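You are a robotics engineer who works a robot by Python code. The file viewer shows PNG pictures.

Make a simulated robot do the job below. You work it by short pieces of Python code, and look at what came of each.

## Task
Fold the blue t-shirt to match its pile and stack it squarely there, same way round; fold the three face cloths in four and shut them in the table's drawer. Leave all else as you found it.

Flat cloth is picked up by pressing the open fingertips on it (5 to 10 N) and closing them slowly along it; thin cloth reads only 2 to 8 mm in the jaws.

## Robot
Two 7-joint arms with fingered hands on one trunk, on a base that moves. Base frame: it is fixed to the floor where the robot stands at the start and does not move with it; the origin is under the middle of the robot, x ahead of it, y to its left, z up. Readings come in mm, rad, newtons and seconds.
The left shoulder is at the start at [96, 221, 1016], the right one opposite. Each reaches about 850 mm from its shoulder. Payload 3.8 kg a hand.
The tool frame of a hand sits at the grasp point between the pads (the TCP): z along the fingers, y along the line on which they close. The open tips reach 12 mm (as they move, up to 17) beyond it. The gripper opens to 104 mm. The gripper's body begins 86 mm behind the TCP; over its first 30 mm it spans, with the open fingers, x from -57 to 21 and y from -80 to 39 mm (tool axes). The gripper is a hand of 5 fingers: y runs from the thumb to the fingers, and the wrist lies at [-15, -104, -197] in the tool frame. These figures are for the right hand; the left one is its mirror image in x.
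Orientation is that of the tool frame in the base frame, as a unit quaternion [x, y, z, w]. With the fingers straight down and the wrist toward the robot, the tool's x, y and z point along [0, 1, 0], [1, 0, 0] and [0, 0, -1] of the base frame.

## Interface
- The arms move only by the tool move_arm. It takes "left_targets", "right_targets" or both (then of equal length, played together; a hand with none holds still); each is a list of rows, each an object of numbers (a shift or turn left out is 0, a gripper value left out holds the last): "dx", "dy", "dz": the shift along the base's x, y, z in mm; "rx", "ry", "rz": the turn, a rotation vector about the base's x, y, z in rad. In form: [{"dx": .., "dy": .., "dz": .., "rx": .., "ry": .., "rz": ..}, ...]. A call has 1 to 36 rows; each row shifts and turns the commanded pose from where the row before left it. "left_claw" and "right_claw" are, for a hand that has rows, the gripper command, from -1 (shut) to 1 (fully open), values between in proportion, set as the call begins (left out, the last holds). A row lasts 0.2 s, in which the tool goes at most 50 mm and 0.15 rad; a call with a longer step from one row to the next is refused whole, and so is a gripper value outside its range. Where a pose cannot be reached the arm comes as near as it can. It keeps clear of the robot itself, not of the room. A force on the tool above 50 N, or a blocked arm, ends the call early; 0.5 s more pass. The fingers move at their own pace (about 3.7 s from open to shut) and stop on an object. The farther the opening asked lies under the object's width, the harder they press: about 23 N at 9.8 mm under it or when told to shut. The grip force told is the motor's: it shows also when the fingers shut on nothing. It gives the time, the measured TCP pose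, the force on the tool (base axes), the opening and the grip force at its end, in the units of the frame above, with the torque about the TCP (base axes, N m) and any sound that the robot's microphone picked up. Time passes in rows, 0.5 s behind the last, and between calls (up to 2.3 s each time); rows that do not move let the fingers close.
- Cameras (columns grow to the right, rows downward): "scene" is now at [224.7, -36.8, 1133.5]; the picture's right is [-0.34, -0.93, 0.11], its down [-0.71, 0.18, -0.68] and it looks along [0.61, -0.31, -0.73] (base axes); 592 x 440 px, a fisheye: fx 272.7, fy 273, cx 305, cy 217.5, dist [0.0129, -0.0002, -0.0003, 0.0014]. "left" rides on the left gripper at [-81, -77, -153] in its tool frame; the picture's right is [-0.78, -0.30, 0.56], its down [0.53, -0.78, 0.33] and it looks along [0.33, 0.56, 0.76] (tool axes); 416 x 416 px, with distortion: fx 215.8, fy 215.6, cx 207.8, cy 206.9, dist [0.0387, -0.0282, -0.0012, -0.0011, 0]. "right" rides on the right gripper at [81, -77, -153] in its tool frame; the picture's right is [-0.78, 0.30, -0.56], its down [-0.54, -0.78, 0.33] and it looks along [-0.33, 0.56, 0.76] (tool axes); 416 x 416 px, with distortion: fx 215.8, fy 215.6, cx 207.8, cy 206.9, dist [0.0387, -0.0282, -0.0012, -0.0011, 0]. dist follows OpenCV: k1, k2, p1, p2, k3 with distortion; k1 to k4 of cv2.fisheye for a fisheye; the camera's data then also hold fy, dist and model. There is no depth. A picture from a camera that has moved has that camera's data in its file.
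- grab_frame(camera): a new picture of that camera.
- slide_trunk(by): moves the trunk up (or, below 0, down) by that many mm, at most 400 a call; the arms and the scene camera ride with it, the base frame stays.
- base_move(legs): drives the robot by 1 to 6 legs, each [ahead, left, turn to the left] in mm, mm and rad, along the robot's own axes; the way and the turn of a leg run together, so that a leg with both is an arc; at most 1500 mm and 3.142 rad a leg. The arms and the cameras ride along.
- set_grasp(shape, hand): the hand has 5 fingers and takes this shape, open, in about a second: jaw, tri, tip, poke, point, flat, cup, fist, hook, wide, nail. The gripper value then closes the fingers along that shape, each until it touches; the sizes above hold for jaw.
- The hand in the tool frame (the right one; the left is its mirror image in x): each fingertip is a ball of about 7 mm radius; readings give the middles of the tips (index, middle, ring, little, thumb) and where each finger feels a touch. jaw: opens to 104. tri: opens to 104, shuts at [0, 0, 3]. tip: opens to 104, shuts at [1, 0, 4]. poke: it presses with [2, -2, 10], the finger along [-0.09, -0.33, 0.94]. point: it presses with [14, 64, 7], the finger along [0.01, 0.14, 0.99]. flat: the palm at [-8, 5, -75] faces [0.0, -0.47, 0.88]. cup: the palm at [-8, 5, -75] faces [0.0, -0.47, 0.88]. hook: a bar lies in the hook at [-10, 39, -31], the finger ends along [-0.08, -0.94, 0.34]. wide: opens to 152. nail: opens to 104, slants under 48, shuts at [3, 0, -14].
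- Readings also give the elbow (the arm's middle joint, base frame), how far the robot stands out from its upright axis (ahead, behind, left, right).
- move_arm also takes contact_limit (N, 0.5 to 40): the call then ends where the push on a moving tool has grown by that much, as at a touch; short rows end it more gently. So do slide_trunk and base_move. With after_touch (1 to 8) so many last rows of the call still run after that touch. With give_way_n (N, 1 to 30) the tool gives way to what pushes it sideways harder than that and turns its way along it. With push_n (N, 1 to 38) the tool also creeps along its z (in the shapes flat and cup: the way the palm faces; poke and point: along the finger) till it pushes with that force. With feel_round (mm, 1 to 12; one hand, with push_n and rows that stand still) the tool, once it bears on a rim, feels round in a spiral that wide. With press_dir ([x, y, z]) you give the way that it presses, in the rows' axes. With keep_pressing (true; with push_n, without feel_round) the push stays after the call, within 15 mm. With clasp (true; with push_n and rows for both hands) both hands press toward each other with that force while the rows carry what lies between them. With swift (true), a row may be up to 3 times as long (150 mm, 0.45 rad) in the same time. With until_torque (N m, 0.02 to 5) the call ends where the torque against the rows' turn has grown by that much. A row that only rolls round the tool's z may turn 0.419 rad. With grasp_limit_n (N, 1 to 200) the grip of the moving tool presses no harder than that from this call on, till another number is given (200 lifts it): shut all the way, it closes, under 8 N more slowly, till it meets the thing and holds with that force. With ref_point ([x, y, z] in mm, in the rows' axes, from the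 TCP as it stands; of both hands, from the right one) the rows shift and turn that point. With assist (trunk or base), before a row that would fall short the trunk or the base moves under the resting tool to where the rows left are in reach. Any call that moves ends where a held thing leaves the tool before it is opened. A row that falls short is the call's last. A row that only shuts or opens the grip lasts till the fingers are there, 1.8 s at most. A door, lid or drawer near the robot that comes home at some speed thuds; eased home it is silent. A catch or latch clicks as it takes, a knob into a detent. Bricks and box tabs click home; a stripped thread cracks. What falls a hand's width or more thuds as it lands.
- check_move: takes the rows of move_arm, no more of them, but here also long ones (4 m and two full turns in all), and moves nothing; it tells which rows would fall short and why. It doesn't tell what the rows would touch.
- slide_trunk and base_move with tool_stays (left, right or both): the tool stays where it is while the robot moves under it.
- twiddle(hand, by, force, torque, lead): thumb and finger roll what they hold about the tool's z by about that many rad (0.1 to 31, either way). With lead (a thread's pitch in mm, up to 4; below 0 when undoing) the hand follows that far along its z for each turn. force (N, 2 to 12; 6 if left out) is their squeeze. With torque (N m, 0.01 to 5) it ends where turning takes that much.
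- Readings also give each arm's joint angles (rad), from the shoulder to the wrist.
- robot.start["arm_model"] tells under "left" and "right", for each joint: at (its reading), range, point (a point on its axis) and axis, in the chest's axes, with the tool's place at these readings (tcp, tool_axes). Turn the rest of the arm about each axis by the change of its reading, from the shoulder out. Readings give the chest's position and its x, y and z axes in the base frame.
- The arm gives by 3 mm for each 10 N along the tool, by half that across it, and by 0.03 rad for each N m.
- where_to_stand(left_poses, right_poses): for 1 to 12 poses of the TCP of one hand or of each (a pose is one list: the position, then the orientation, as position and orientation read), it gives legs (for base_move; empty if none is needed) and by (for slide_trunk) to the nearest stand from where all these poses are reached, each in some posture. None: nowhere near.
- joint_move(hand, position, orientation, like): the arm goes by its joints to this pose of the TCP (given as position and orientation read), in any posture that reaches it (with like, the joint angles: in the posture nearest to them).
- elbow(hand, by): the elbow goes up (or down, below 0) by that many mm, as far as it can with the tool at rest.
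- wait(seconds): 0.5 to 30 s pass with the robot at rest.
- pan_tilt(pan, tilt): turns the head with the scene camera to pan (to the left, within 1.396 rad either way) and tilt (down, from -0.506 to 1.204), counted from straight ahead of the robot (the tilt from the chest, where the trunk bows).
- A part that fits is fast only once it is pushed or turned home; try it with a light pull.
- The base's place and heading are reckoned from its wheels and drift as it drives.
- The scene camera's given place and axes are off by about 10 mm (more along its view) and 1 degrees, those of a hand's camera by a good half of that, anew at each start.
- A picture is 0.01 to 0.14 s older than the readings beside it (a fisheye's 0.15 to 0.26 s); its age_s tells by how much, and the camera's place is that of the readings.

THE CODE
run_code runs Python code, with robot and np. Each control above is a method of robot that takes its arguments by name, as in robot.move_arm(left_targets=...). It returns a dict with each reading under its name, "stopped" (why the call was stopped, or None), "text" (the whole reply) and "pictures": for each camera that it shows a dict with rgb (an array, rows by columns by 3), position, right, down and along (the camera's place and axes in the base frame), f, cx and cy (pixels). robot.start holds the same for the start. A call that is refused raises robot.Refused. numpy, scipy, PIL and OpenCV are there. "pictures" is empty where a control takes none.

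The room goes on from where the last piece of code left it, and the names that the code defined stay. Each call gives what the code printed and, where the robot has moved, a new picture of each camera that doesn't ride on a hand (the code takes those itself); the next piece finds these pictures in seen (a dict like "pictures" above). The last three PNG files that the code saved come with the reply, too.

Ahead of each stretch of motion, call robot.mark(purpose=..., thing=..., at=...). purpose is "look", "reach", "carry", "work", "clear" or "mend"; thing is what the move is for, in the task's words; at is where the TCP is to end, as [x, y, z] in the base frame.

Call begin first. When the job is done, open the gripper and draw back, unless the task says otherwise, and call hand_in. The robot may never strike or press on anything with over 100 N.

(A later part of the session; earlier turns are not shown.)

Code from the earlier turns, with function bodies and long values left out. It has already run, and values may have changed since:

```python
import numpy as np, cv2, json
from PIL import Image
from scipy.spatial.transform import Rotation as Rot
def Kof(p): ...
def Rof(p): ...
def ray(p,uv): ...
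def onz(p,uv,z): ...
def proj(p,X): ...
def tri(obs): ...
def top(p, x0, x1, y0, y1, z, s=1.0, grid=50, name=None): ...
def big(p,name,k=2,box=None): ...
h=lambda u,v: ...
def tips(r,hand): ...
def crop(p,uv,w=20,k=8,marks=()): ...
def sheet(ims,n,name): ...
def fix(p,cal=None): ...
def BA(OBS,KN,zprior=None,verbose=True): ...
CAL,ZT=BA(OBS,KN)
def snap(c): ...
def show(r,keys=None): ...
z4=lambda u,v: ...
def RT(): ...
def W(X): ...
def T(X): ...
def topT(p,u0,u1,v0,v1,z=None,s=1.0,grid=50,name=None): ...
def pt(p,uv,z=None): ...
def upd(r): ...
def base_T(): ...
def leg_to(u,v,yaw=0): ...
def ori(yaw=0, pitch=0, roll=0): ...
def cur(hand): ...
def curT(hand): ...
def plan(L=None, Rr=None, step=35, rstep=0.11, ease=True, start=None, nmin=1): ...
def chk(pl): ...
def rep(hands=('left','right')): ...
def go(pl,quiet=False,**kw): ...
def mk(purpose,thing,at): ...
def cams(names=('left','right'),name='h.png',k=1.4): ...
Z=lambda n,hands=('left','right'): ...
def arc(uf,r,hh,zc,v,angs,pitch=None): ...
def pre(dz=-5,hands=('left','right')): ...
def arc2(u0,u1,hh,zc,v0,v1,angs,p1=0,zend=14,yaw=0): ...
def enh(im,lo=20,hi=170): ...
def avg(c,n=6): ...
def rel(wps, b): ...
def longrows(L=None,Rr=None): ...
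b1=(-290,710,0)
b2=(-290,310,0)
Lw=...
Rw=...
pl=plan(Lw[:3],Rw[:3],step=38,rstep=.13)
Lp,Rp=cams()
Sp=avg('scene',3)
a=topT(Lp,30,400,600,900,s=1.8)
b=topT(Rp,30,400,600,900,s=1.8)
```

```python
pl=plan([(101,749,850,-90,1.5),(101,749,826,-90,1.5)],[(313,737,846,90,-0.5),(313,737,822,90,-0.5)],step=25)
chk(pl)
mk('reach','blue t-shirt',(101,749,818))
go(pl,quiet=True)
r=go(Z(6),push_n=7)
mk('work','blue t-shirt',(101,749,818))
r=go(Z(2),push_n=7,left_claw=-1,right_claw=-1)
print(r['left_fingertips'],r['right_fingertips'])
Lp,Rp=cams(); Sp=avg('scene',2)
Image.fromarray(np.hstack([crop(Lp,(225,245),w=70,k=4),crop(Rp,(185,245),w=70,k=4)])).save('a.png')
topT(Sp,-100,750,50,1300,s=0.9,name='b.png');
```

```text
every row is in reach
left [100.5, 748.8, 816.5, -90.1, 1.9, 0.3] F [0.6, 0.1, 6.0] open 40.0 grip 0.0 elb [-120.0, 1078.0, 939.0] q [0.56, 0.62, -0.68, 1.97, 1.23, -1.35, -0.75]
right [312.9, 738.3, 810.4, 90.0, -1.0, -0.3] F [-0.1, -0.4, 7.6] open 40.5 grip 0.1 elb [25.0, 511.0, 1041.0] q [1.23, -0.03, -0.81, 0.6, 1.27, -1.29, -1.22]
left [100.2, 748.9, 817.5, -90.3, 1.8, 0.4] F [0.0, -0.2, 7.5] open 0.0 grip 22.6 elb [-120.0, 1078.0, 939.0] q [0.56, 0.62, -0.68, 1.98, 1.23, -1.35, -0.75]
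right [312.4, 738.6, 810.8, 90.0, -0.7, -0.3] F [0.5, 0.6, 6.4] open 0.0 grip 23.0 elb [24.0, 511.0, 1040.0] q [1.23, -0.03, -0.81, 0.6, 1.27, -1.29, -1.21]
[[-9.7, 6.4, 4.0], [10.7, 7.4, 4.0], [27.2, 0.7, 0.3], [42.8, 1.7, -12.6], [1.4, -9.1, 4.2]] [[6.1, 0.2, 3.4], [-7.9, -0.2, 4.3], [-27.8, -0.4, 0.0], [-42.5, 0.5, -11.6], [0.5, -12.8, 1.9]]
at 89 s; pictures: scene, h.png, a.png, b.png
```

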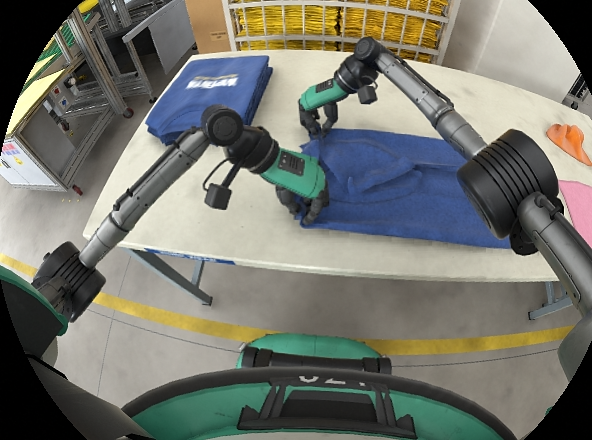

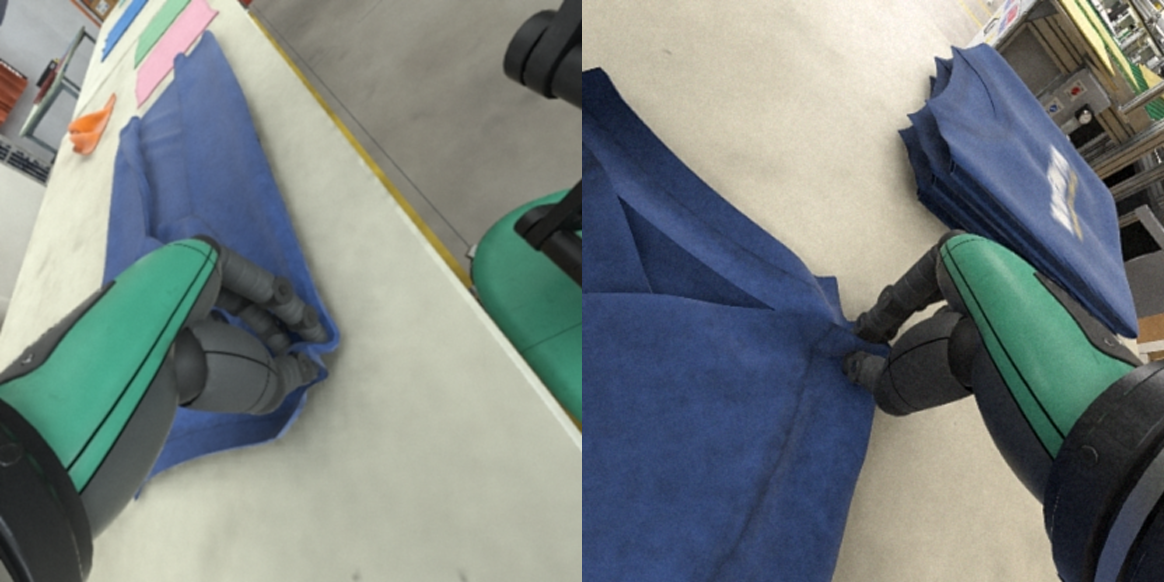

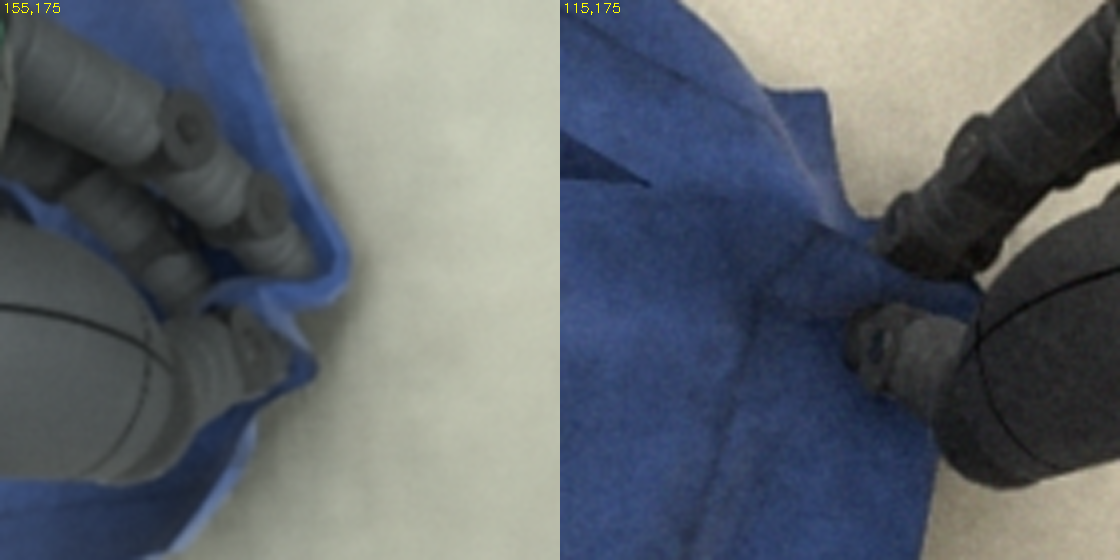

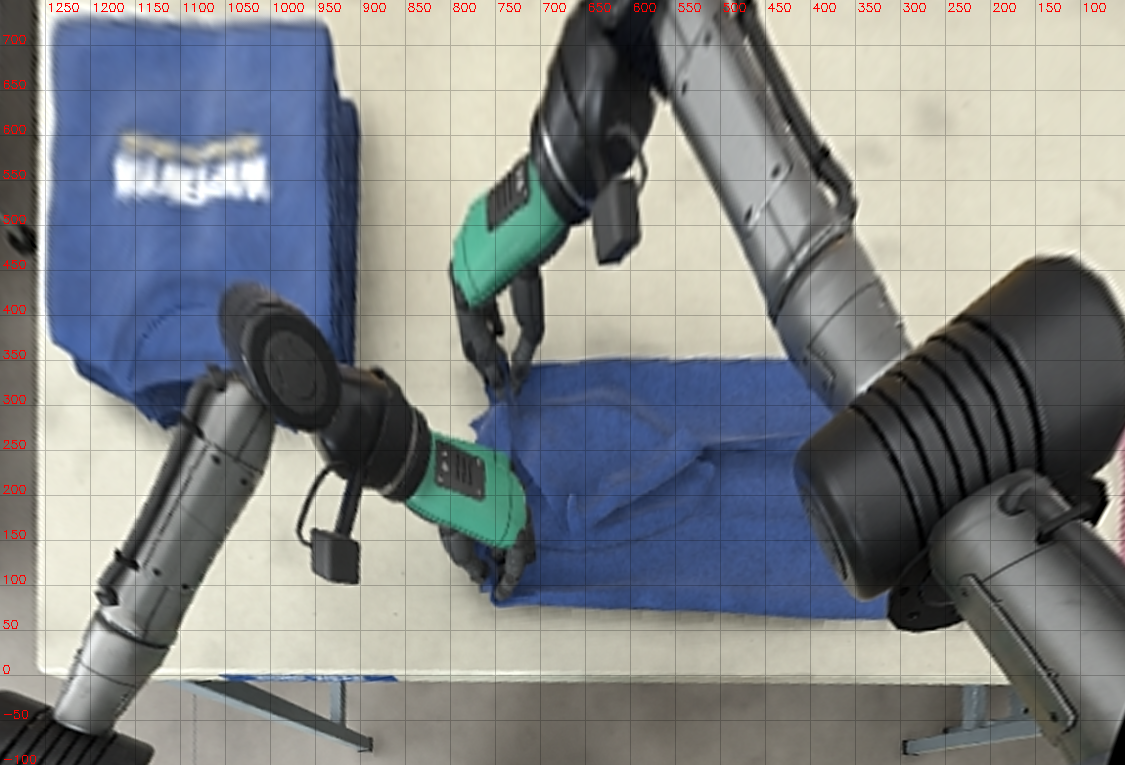

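```python
Spile=avg('scene',5)
Image.fromarray(np.hstack([topT(Spile,200,700,850,1280,z=ZT+hh,s=1.3) for hh in (0,50)])).save('a.png')
pl=plan([(100,742,850,-90,0),(100,710,930,-90,0),(100,650,1005,-90,0)],[(313,730,843,90,0),(314,698,923,90,0),(315,640,999,90,0)],step=26,start=pre())
chk(pl)
mk('work','blue t-shirt',(100,650,1005))
go(pl)
Lp,Rp=cams()
```

```text
every row is in reach
left [99.7, 650.7, 1006.4, -89.8, -0.1, -0.4] F [0.2, -0.2, -0.3] open 0.0 grip 23.2 elb [-2.0, 983.0, 999.0] q [1.05, 0.28, -0.74, 1.94, 1.29, -1.68, -0.27]
right [315.1, 639.0, 1000.0, 89.9, -0.0, 0.3] F [0.0, -0.2, -0.5] open 0.0 grip 23.3 elb [38.0, 433.0, 1086.0] q [1.38, 0.22, -0.65, 0.96, 1.36, -1.68, -1.01]
at 92 s; pictures: scene, a.png, h.png
```

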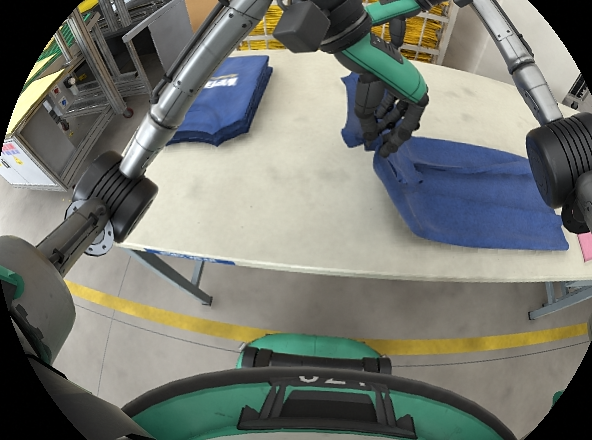

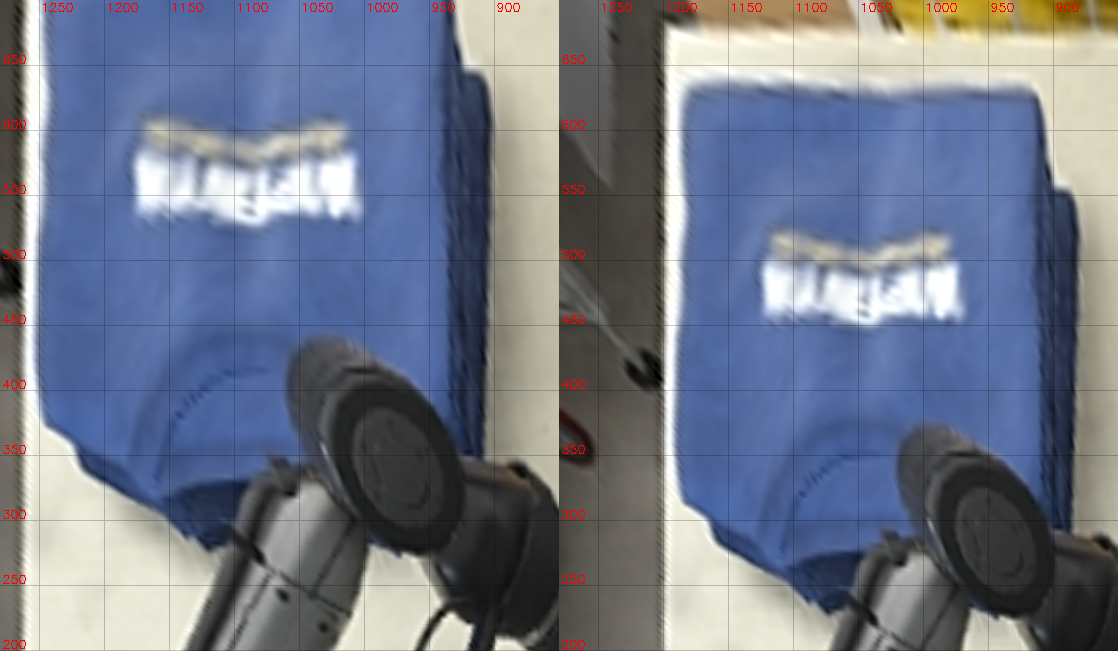

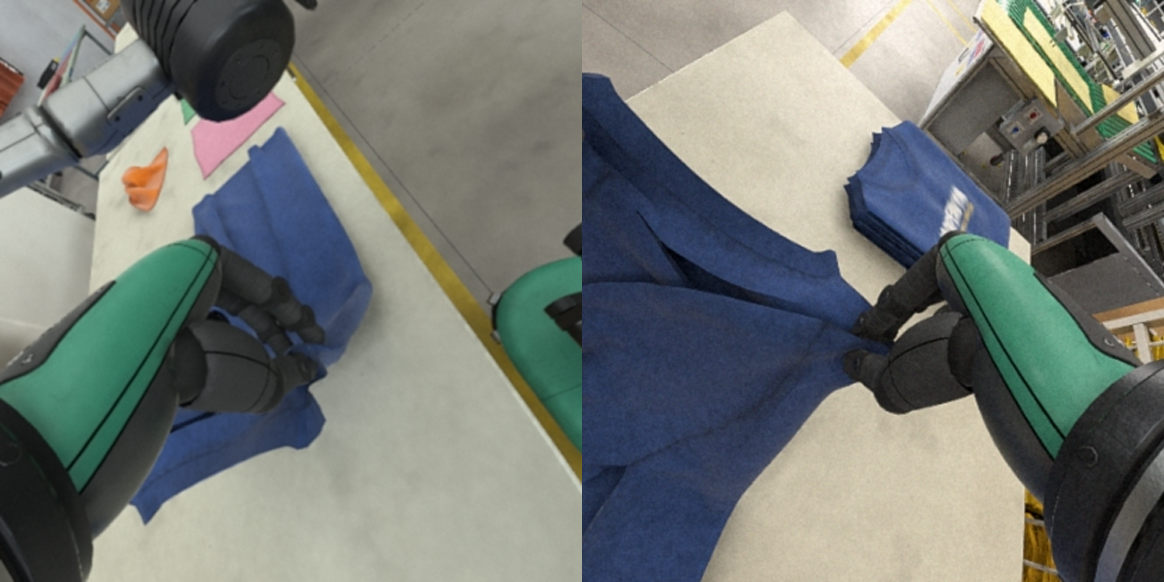

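```python
mk('work','blue t-shirt',(100,280,1005))
r=upd(robot.base_move(legs=[leg_to(-290,330,0)])); rep(); print(base_T())
Lp,Rp=cams(); Sp=avg('scene',2)
topT(Sp,-100,650,-150,800,s=1.1,name='b.png');
topT(Lp,0,450,-100,400,s=1.6,name='a.png');
```

```text
left [104.2, 293.2, 1006.0, -89.1, 0.0, -0.5] F [0.2, 0.2, 0.0] open 0.0 grip 23.3 elb [-3.0, 623.0, 999.0] q [1.05, 0.28, -0.74, 1.94, 1.29, -1.68, -0.28]
right [319.3, 284.4, 999.2, 90.6, -0.1, 0.3] F [-0.2, 0.2, -0.5] open 0.0 grip 23.4 elb [45.0, 74.0, 1086.0] q [1.38, 0.22, -0.66, 0.95, 1.36, -1.68, -1.01]
(np.float64(-287.7), np.float64(337.9), np.float64(0.012))
at 95 s; pictures: scene, h.png, b.png, a.png
```

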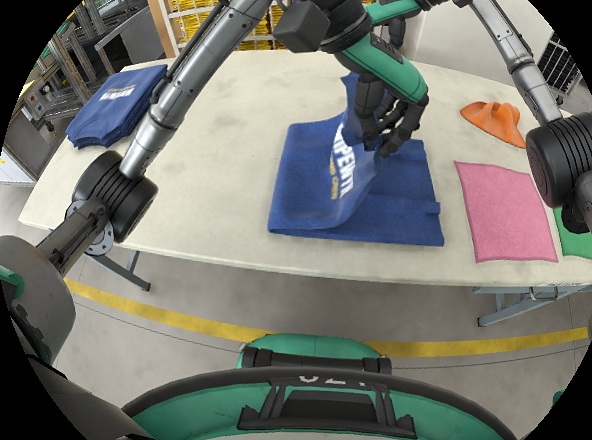

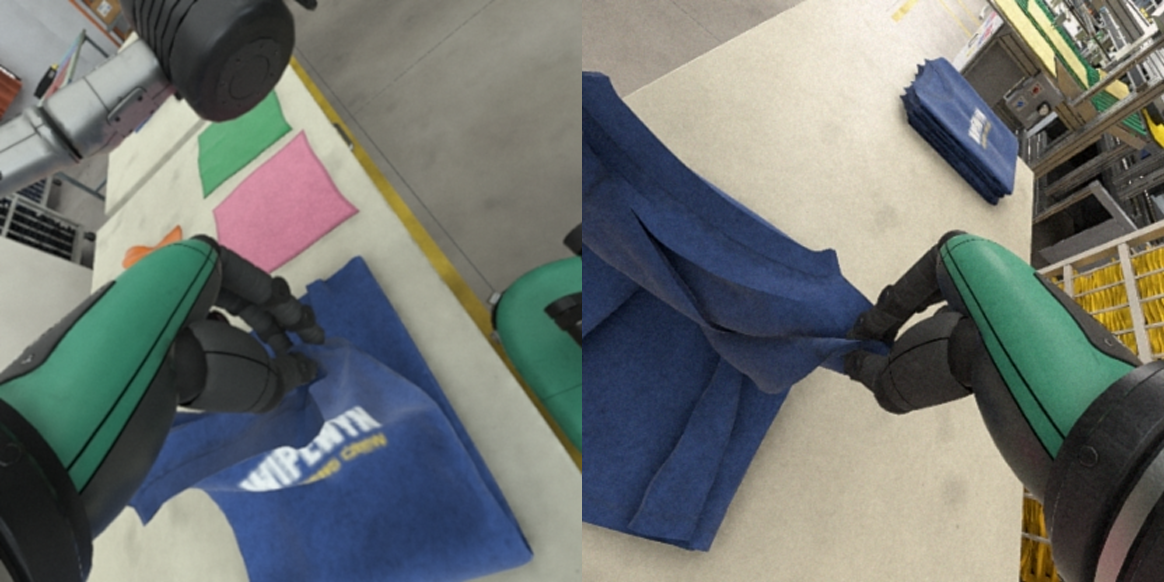

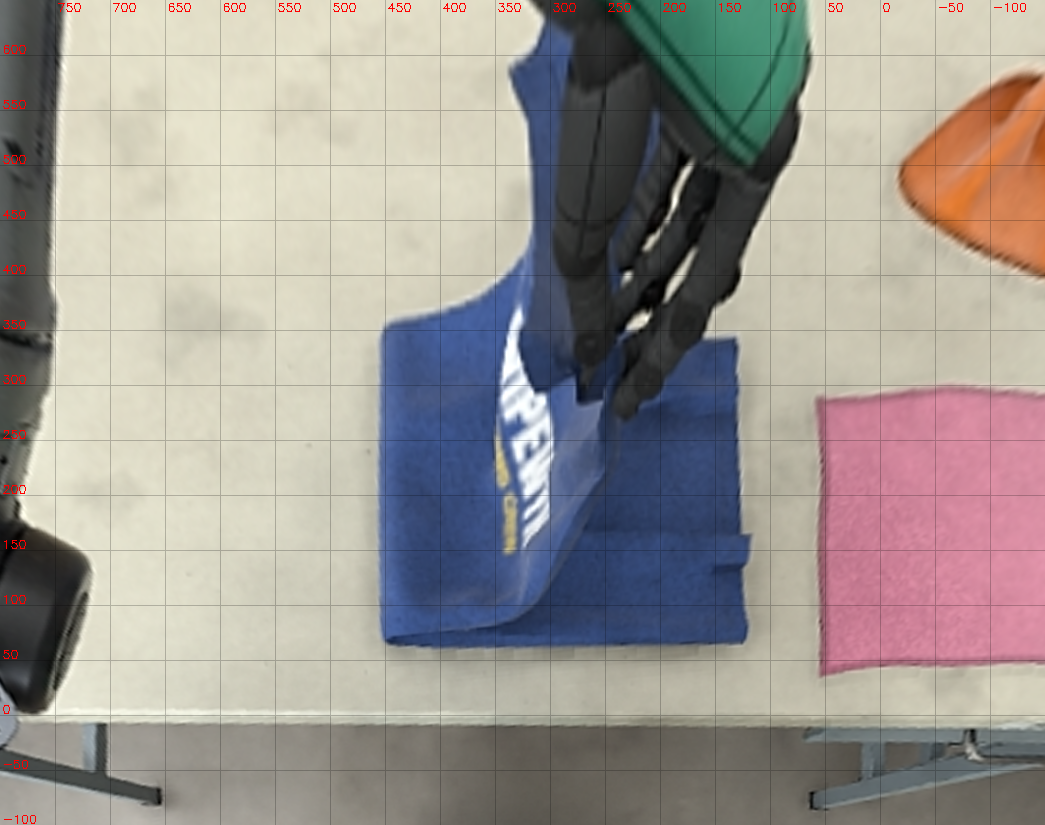

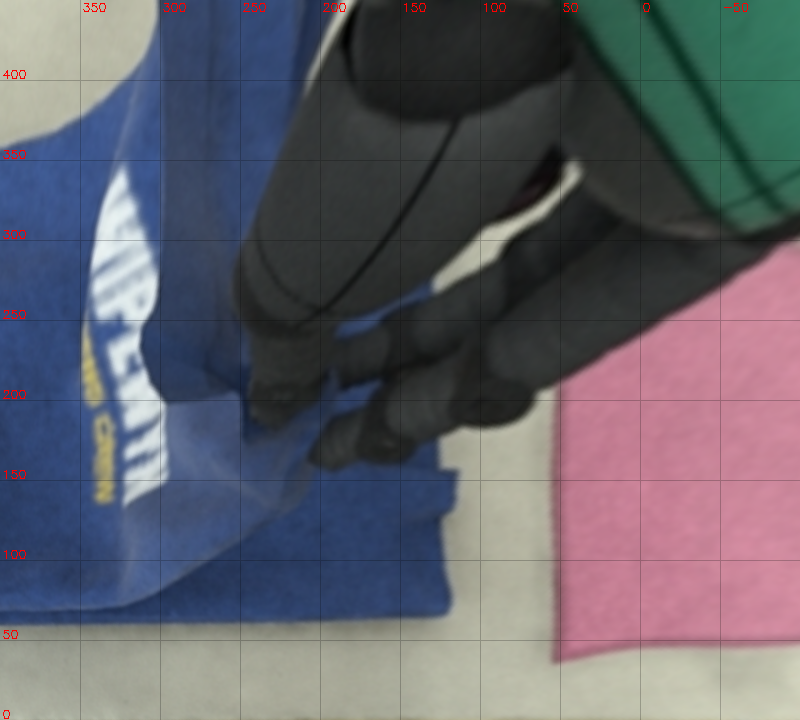

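```python
pl=plan([(98,232,935,-90,-5),(95,186,870,-90,-10),(94,168,840,-90,-12)],[(313,230,929,90,5),(310,188,864,90,10),(309,171,834,90,12)],step=22)
chk(pl)
mk('work','blue t-shirt',(94,168,840))
go(pl)
Lp,Rp=cams(); Sp=avg('scene',2)
topT(Sp,-50,450,-50,550,s=1.7,name='b.png');
```

```text
every row is in reach
left [93.8, 166.8, 840.3, -90.1, -12.1, -0.1] F [0.4, -0.4, 0.4] open 0.0 grip 22.6 elb [-5.0, 529.0, 986.0] q [1.04, -0.02, -1.18, 1.5, 0.98, -1.43, -0.28]
right [308.9, 170.0, 833.7, 89.9, 12.0, 0.1] F [-0.3, -0.1, -0.5] open 0.0 grip 22.9 elb [-6.0, 17.0, 1007.0] q [1.04, 0.41, -0.49, 0.86, 1.48, -1.55, -1.46]
at 99 s; pictures: scene, h.png, b.png
```

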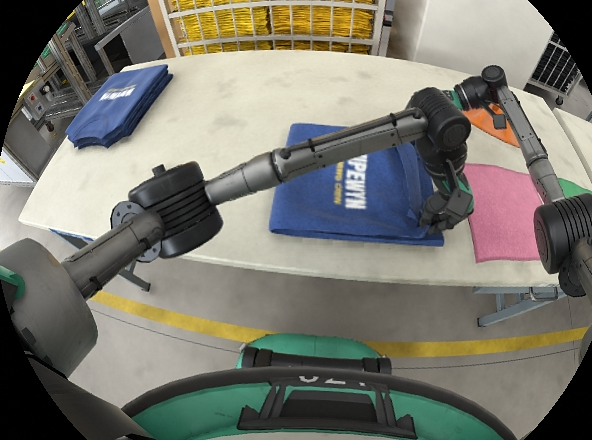

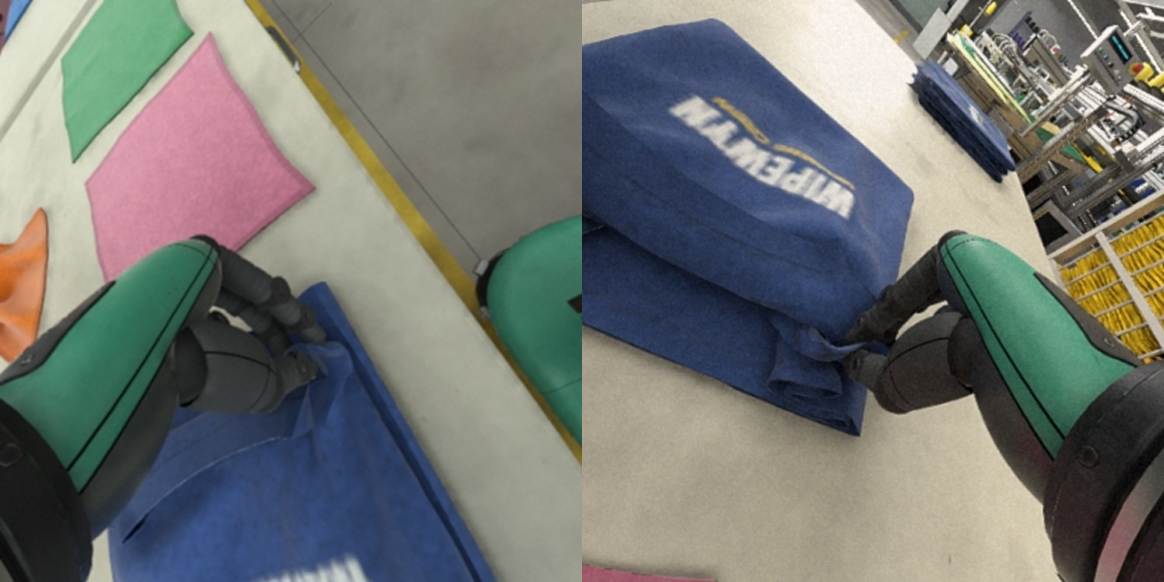

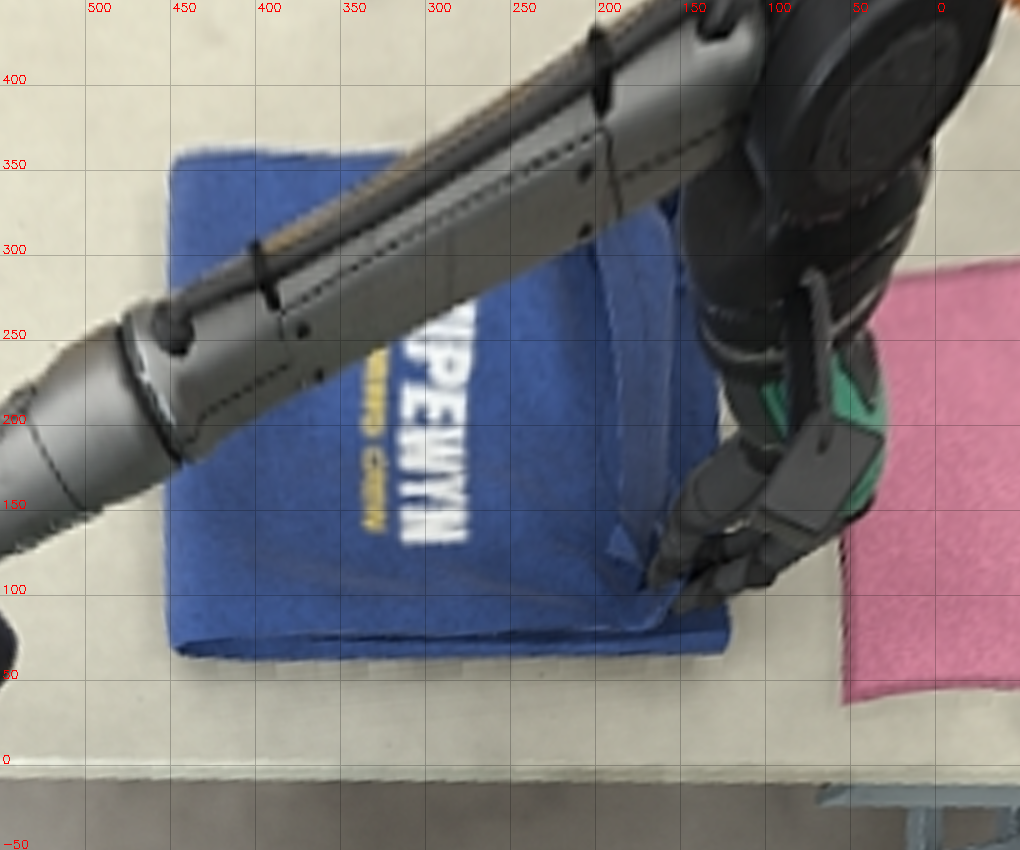

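```python
pl=plan([(94,168,840,-90,-2)],[(309,171,834,90,2)],nmin=8,ease=False)
mk('clear','blue t-shirt',(94,168,840))
go(pl,left_claw=0.3,right_claw=0.3)
Lp,Rp=cams(); Sp=avg('scene',2)
topT(Sp,-50,450,-50,550,s=1.7,name='b.png');
```

```text
left [94.3, 168.1, 840.2, -90.1, -2.1, 0.2] F [-0.0, -0.4, 0.0] open 65.0 grip 0.0 elb [-19.0, 560.0, 966.0] q [0.96, 0.08, -1.13, 1.61, 1.0, -1.29, -0.34]
right [308.9, 171.1, 834.4, 90.0, 2.2, -0.2] F [0.2, -0.4, -0.1] open 65.3 grip 0.1 elb [-3.0, 18.0, 1011.0] q [1.06, 0.41, -0.57, 0.95, 1.37, -1.55, -1.35]
at 101 s; pictures: scene, h.png, b.png
```

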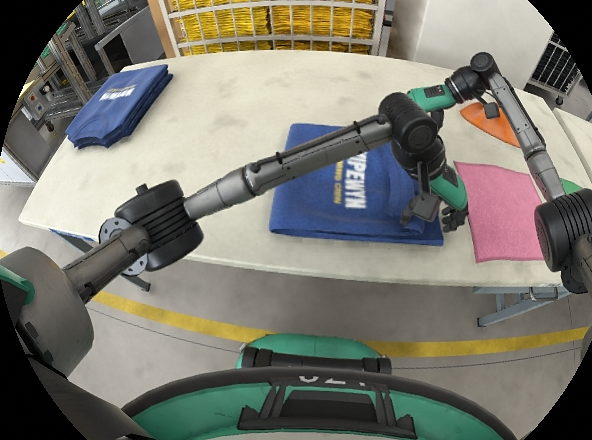

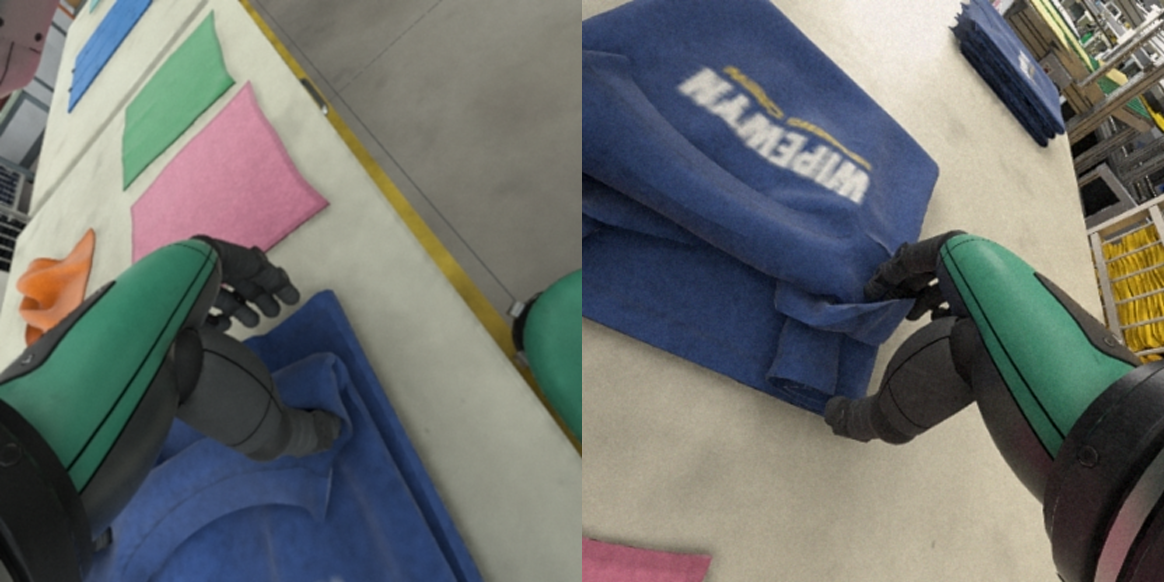

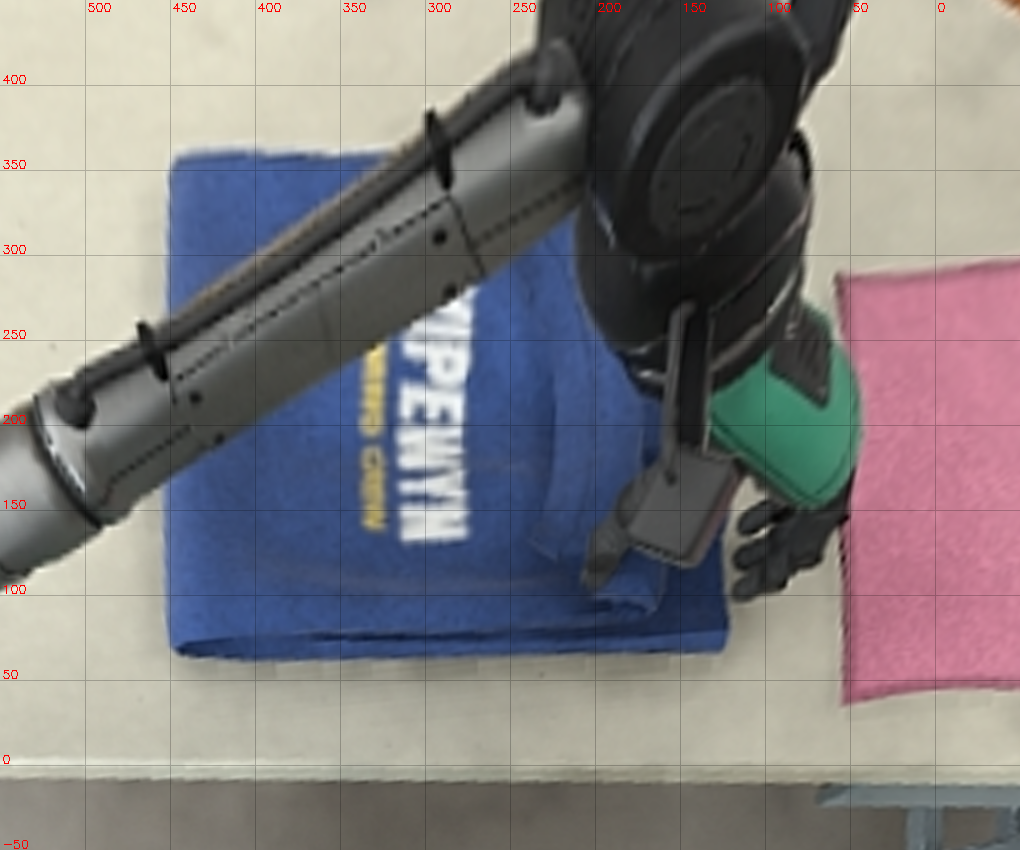

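```python
La,Ra=avg('left',4),avg('right',4)
def ecrop(p,uv,w,k,lo=20,hi=170):
    im=crop(p,uv,w=w,k=k).astype(float); return np.clip((im-lo)/(hi-lo)*255,0,255).astype(np.uint8)
Image.fromarray(np.hstack([ecrop(La,(190,315),100,3),ecrop(Ra,(150,200),100,3,15,130)])).save('a.png')
a=topT(La,40,400,60,330,z=ZT+18,s=2.2);b=topT(Ra,40,400,60,330,z=ZT+18,s=2.2)
Image.fromarray(np.hstack([a,b])).save('b.png')
```

```text
at 101 s; pictures: a.png, b.png
```

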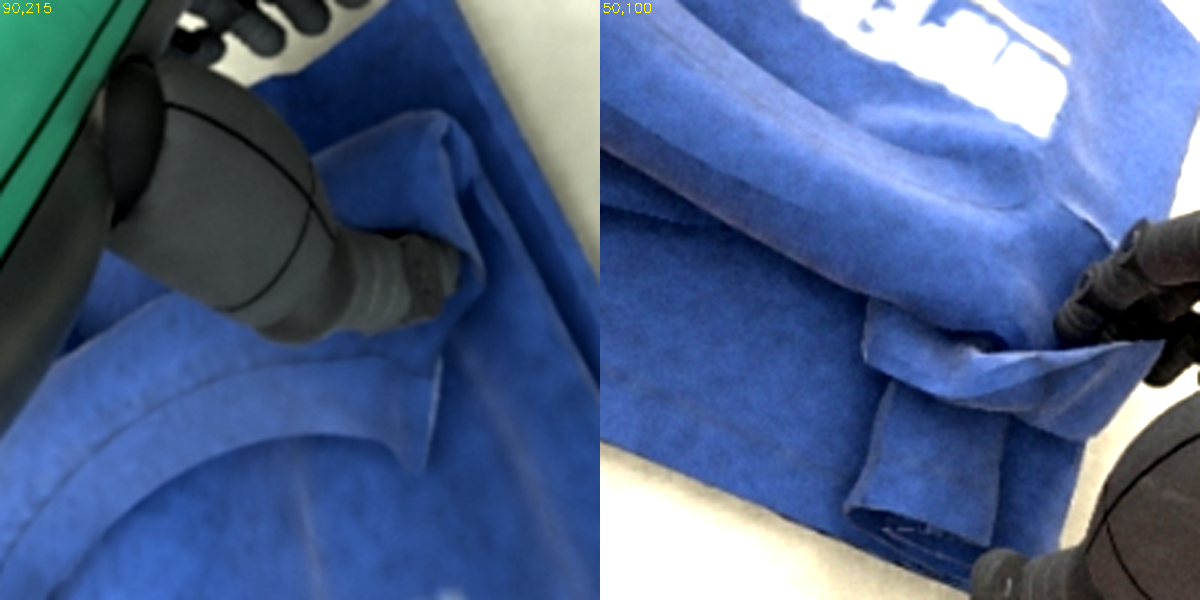

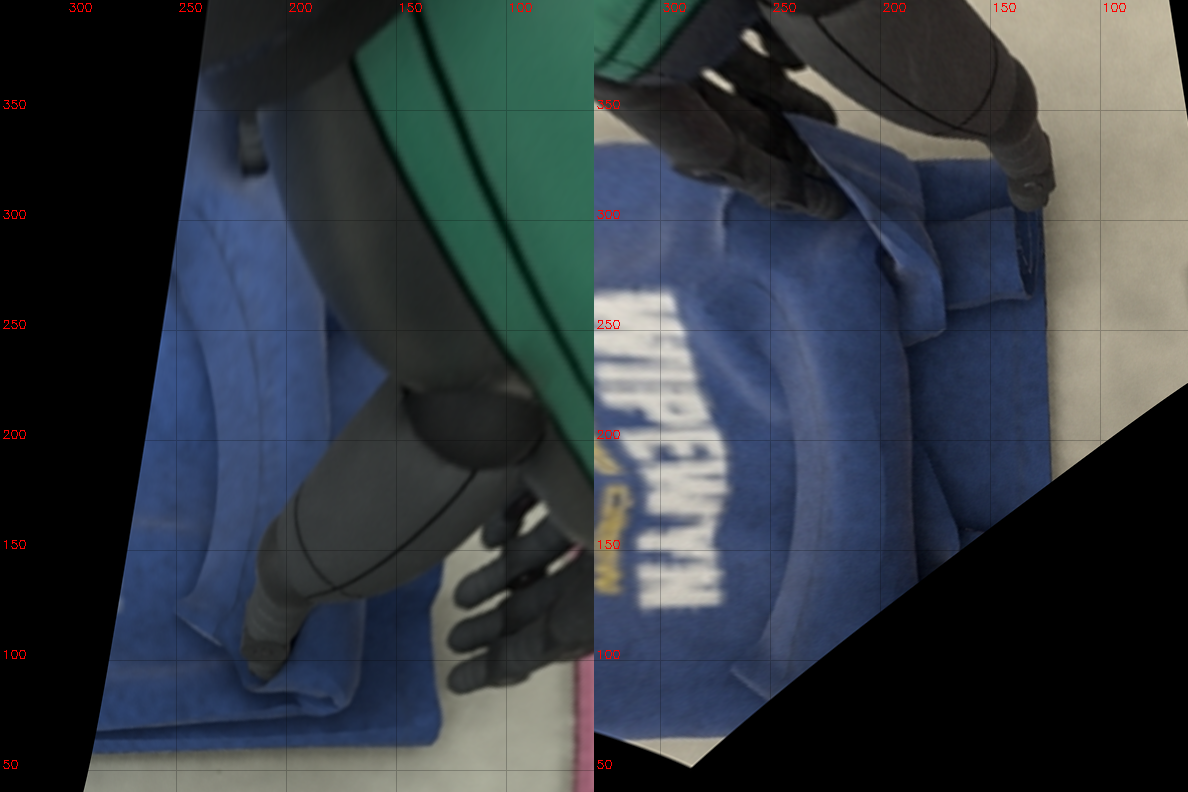

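```python
pl=plan([(94,105,839,-90,2)],[(310,108,833,90,-2)],step=13)
chk(pl)
mk('work','blue t-shirt',(94,105,839))
go(pl)
La,Ra=avg('left',3),avg('right',3)
Image.fromarray(np.hstack([ecrop(La,(190,315),100,3),ecrop(Ra,(150,200),100,3,15,130)])).save('a.png')
a=topT(La,40,400,30,300,z=ZT+18,s=2.2);b=topT(Ra,40,400,30,300,z=ZT+18,s=2.2)
Image.fromarray(np.hstack([a,b])).save('b.png')
```

```text
every row is in reach
left [94.0, 104.2, 838.3, -89.9, 1.8, -0.1] F [-0.2, -0.1, 0.3] open 65.0 grip 0.1 elb [-8.0, 519.0, 984.0] q [1.04, -0.05, -1.23, 1.43, 1.05, -1.13, -0.32]
right [310.0, 108.3, 832.7, 90.2, -1.8, -0.2] F [0.1, 0.5, -0.5] open 65.3 grip 0.1 elb [-5.0, -1.0, 1023.0] q [1.09, 0.48, -0.58, 0.89, 1.35, -1.6, -1.44]
at 104 s; pictures: scene, a.png, b.png
```

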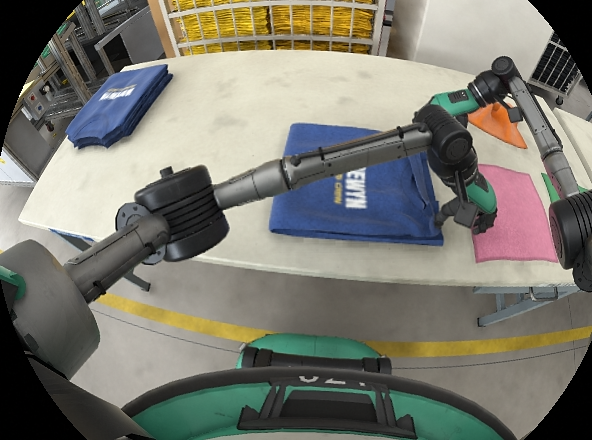

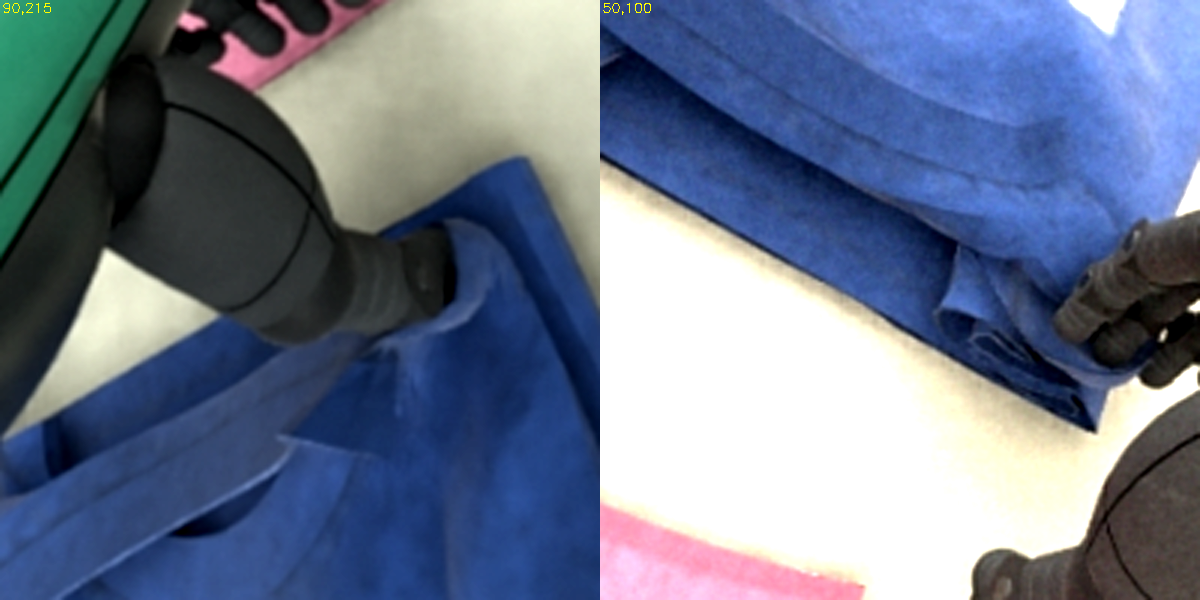

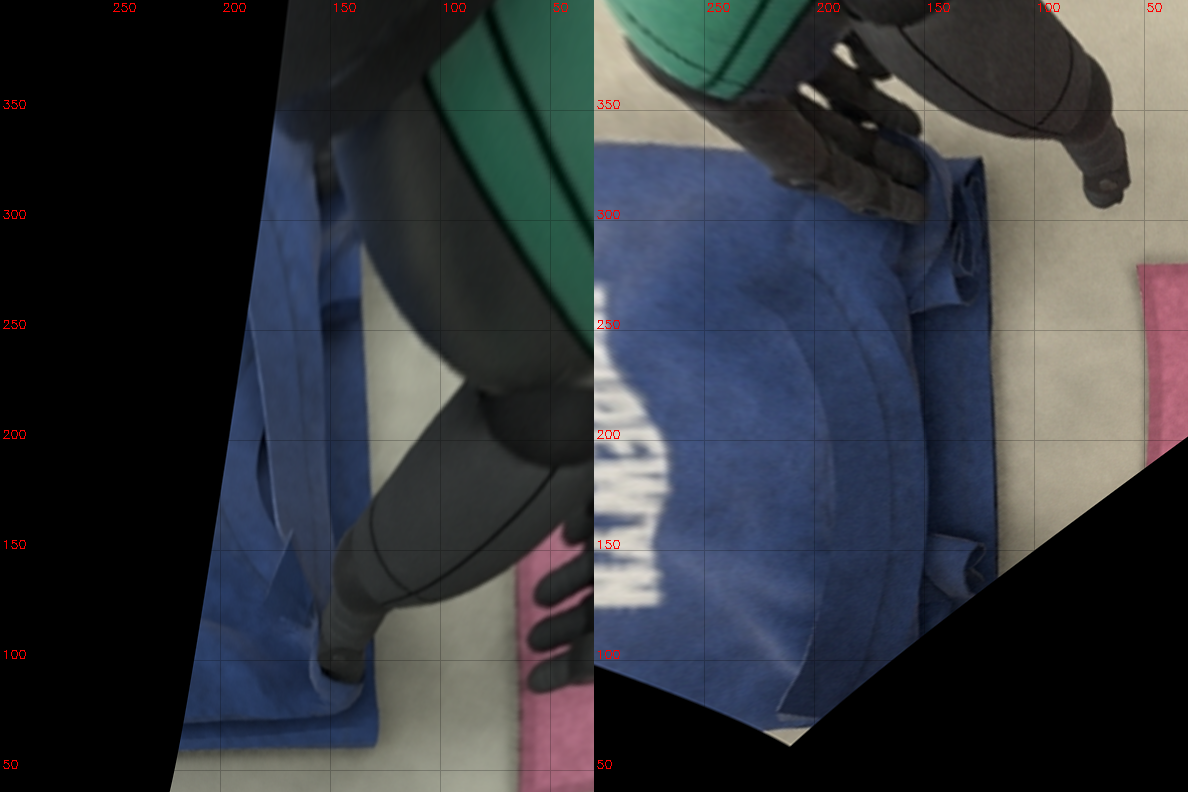

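```python
pl=plan([(94,58,838,-90,4)],[(310,60,833,90,-4)],step=9)
chk(pl)
mk('work','blue t-shirt',(94,58,838))
go(pl,left_claw=0.0,right_claw=0.0)
La,Ra=avg('left',3),avg('right',3); Sp=avg('scene',2)
Image.fromarray(np.hstack([ecrop(La,(190,315),100,3),ecrop(Ra,(150,200),100,3,15,130)])).save('a.png')
topT(Sp,-50,450,-50,550,s=1.7,name='b.png');
```

```text
every row is in reach
left [94.5, 58.5, 838.4, -89.9, 4.0, -0.1] F [0.1, 0.1, 0.3] open 52.2 grip 0.0 elb [14.0, 492.0, 1031.0] q [1.24, -0.14, -1.44, 1.26, 1.25, -0.91, -0.27]
right [310.4, 59.6, 832.2, 89.9, -4.2, 0.2] F [-0.1, 0.8, 0.1] open 51.8 grip 0.2 elb [-4.0, -12.0, 1035.0] q [1.13, 0.52, -0.58, 0.8, 1.34, -1.63, -1.52]
at 107 s; pictures: scene, a.png, b.png
```

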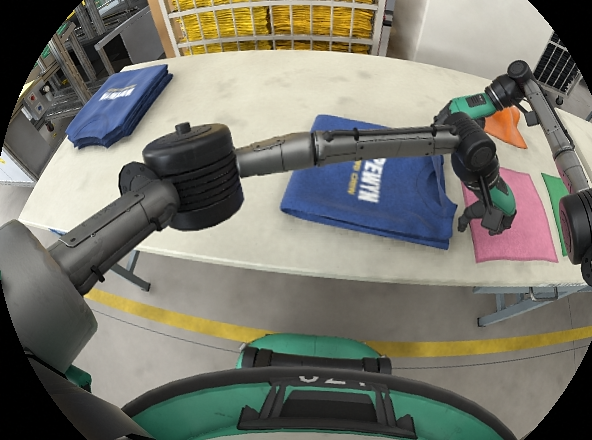

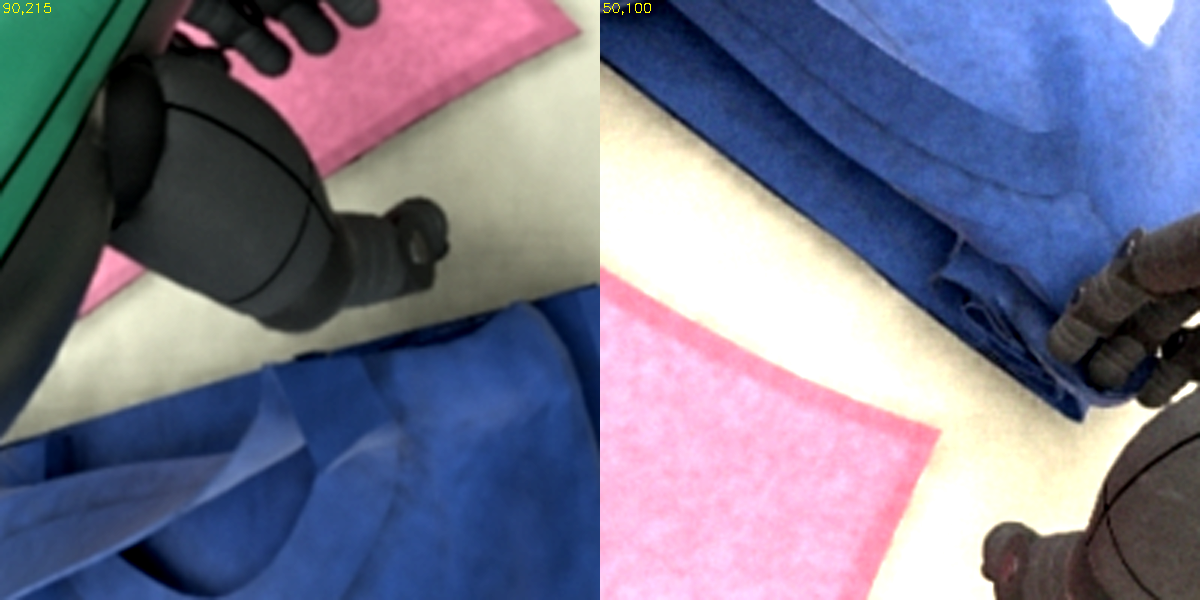

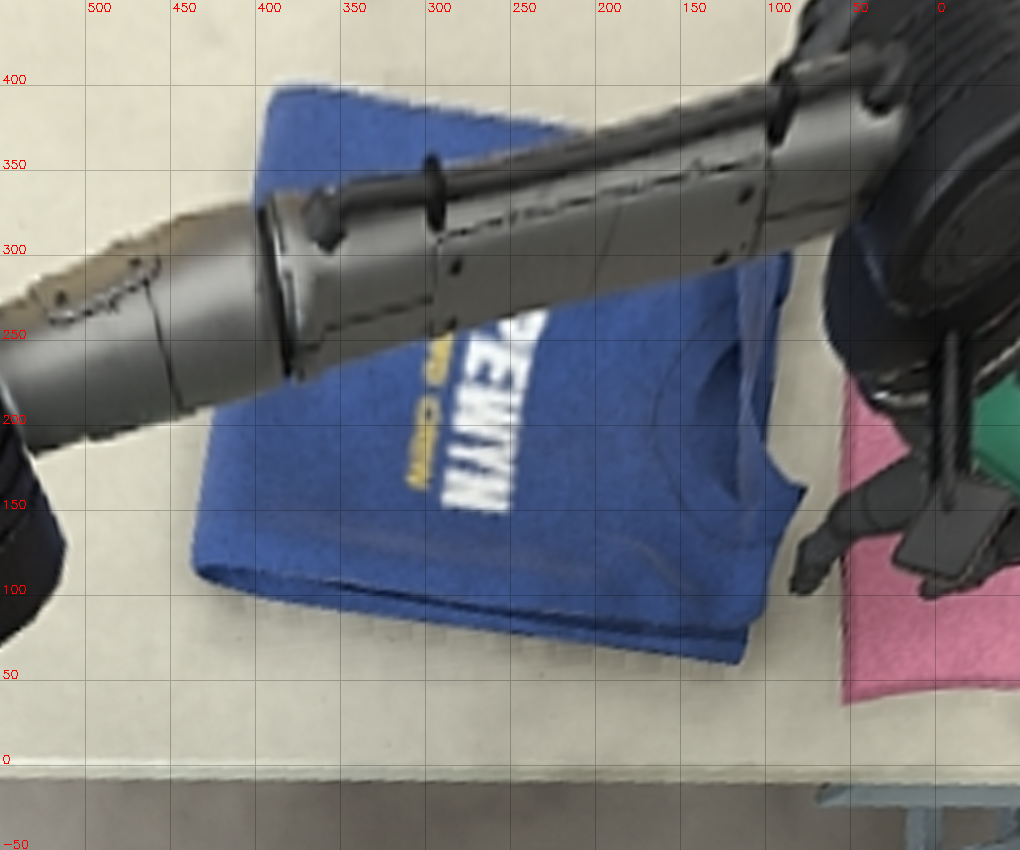

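```python
pl=plan([(96,60,860,-90,2),(110,170,900,-50,0),(140,345,890,0,0)],[(311,62,850,90,-3),(300,95,878,88,-2),(283,140,880,82,0)],step=32,rstep=.12)
chk(pl)
mk('reach','blue t-shirt',(283,140,880))
go(pl)
La,Ra=avg('left',3),avg('right',3); Sp=avg('scene',2)
Image.fromarray(np.hstack([ecrop(Ra,(170,250),100,3,15,130),topT(Ra,150,450,20,320,z=ZT+22,s=2)])).save('a.png')
topT(Sp,-50,450,-50,550,z=ZT+12,s=1.7,name='b.png');
```

```text
every row is in reach
left [139.4, 344.9, 889.5, 0.2, 0.2, 0.0] F [0.1, -0.3, 0.0] open 52.2 grip 0.0 elb [9.0, 687.0, 1078.0] q [1.4, 0.54, -1.52, 2.15, 0.65, -1.62, 1.55]
right [282.3, 140.2, 880.0, 81.8, -0.1, -0.1] F [0.1, -0.3, -0.3] open 51.7 grip 0.0 elb [-33.0, -30.0, 1006.0] q [0.97, 0.59, -0.53, 1.29, 1.4, -1.56, -1.08]
at 112 s; pictures: scene, a.png, b.png
```

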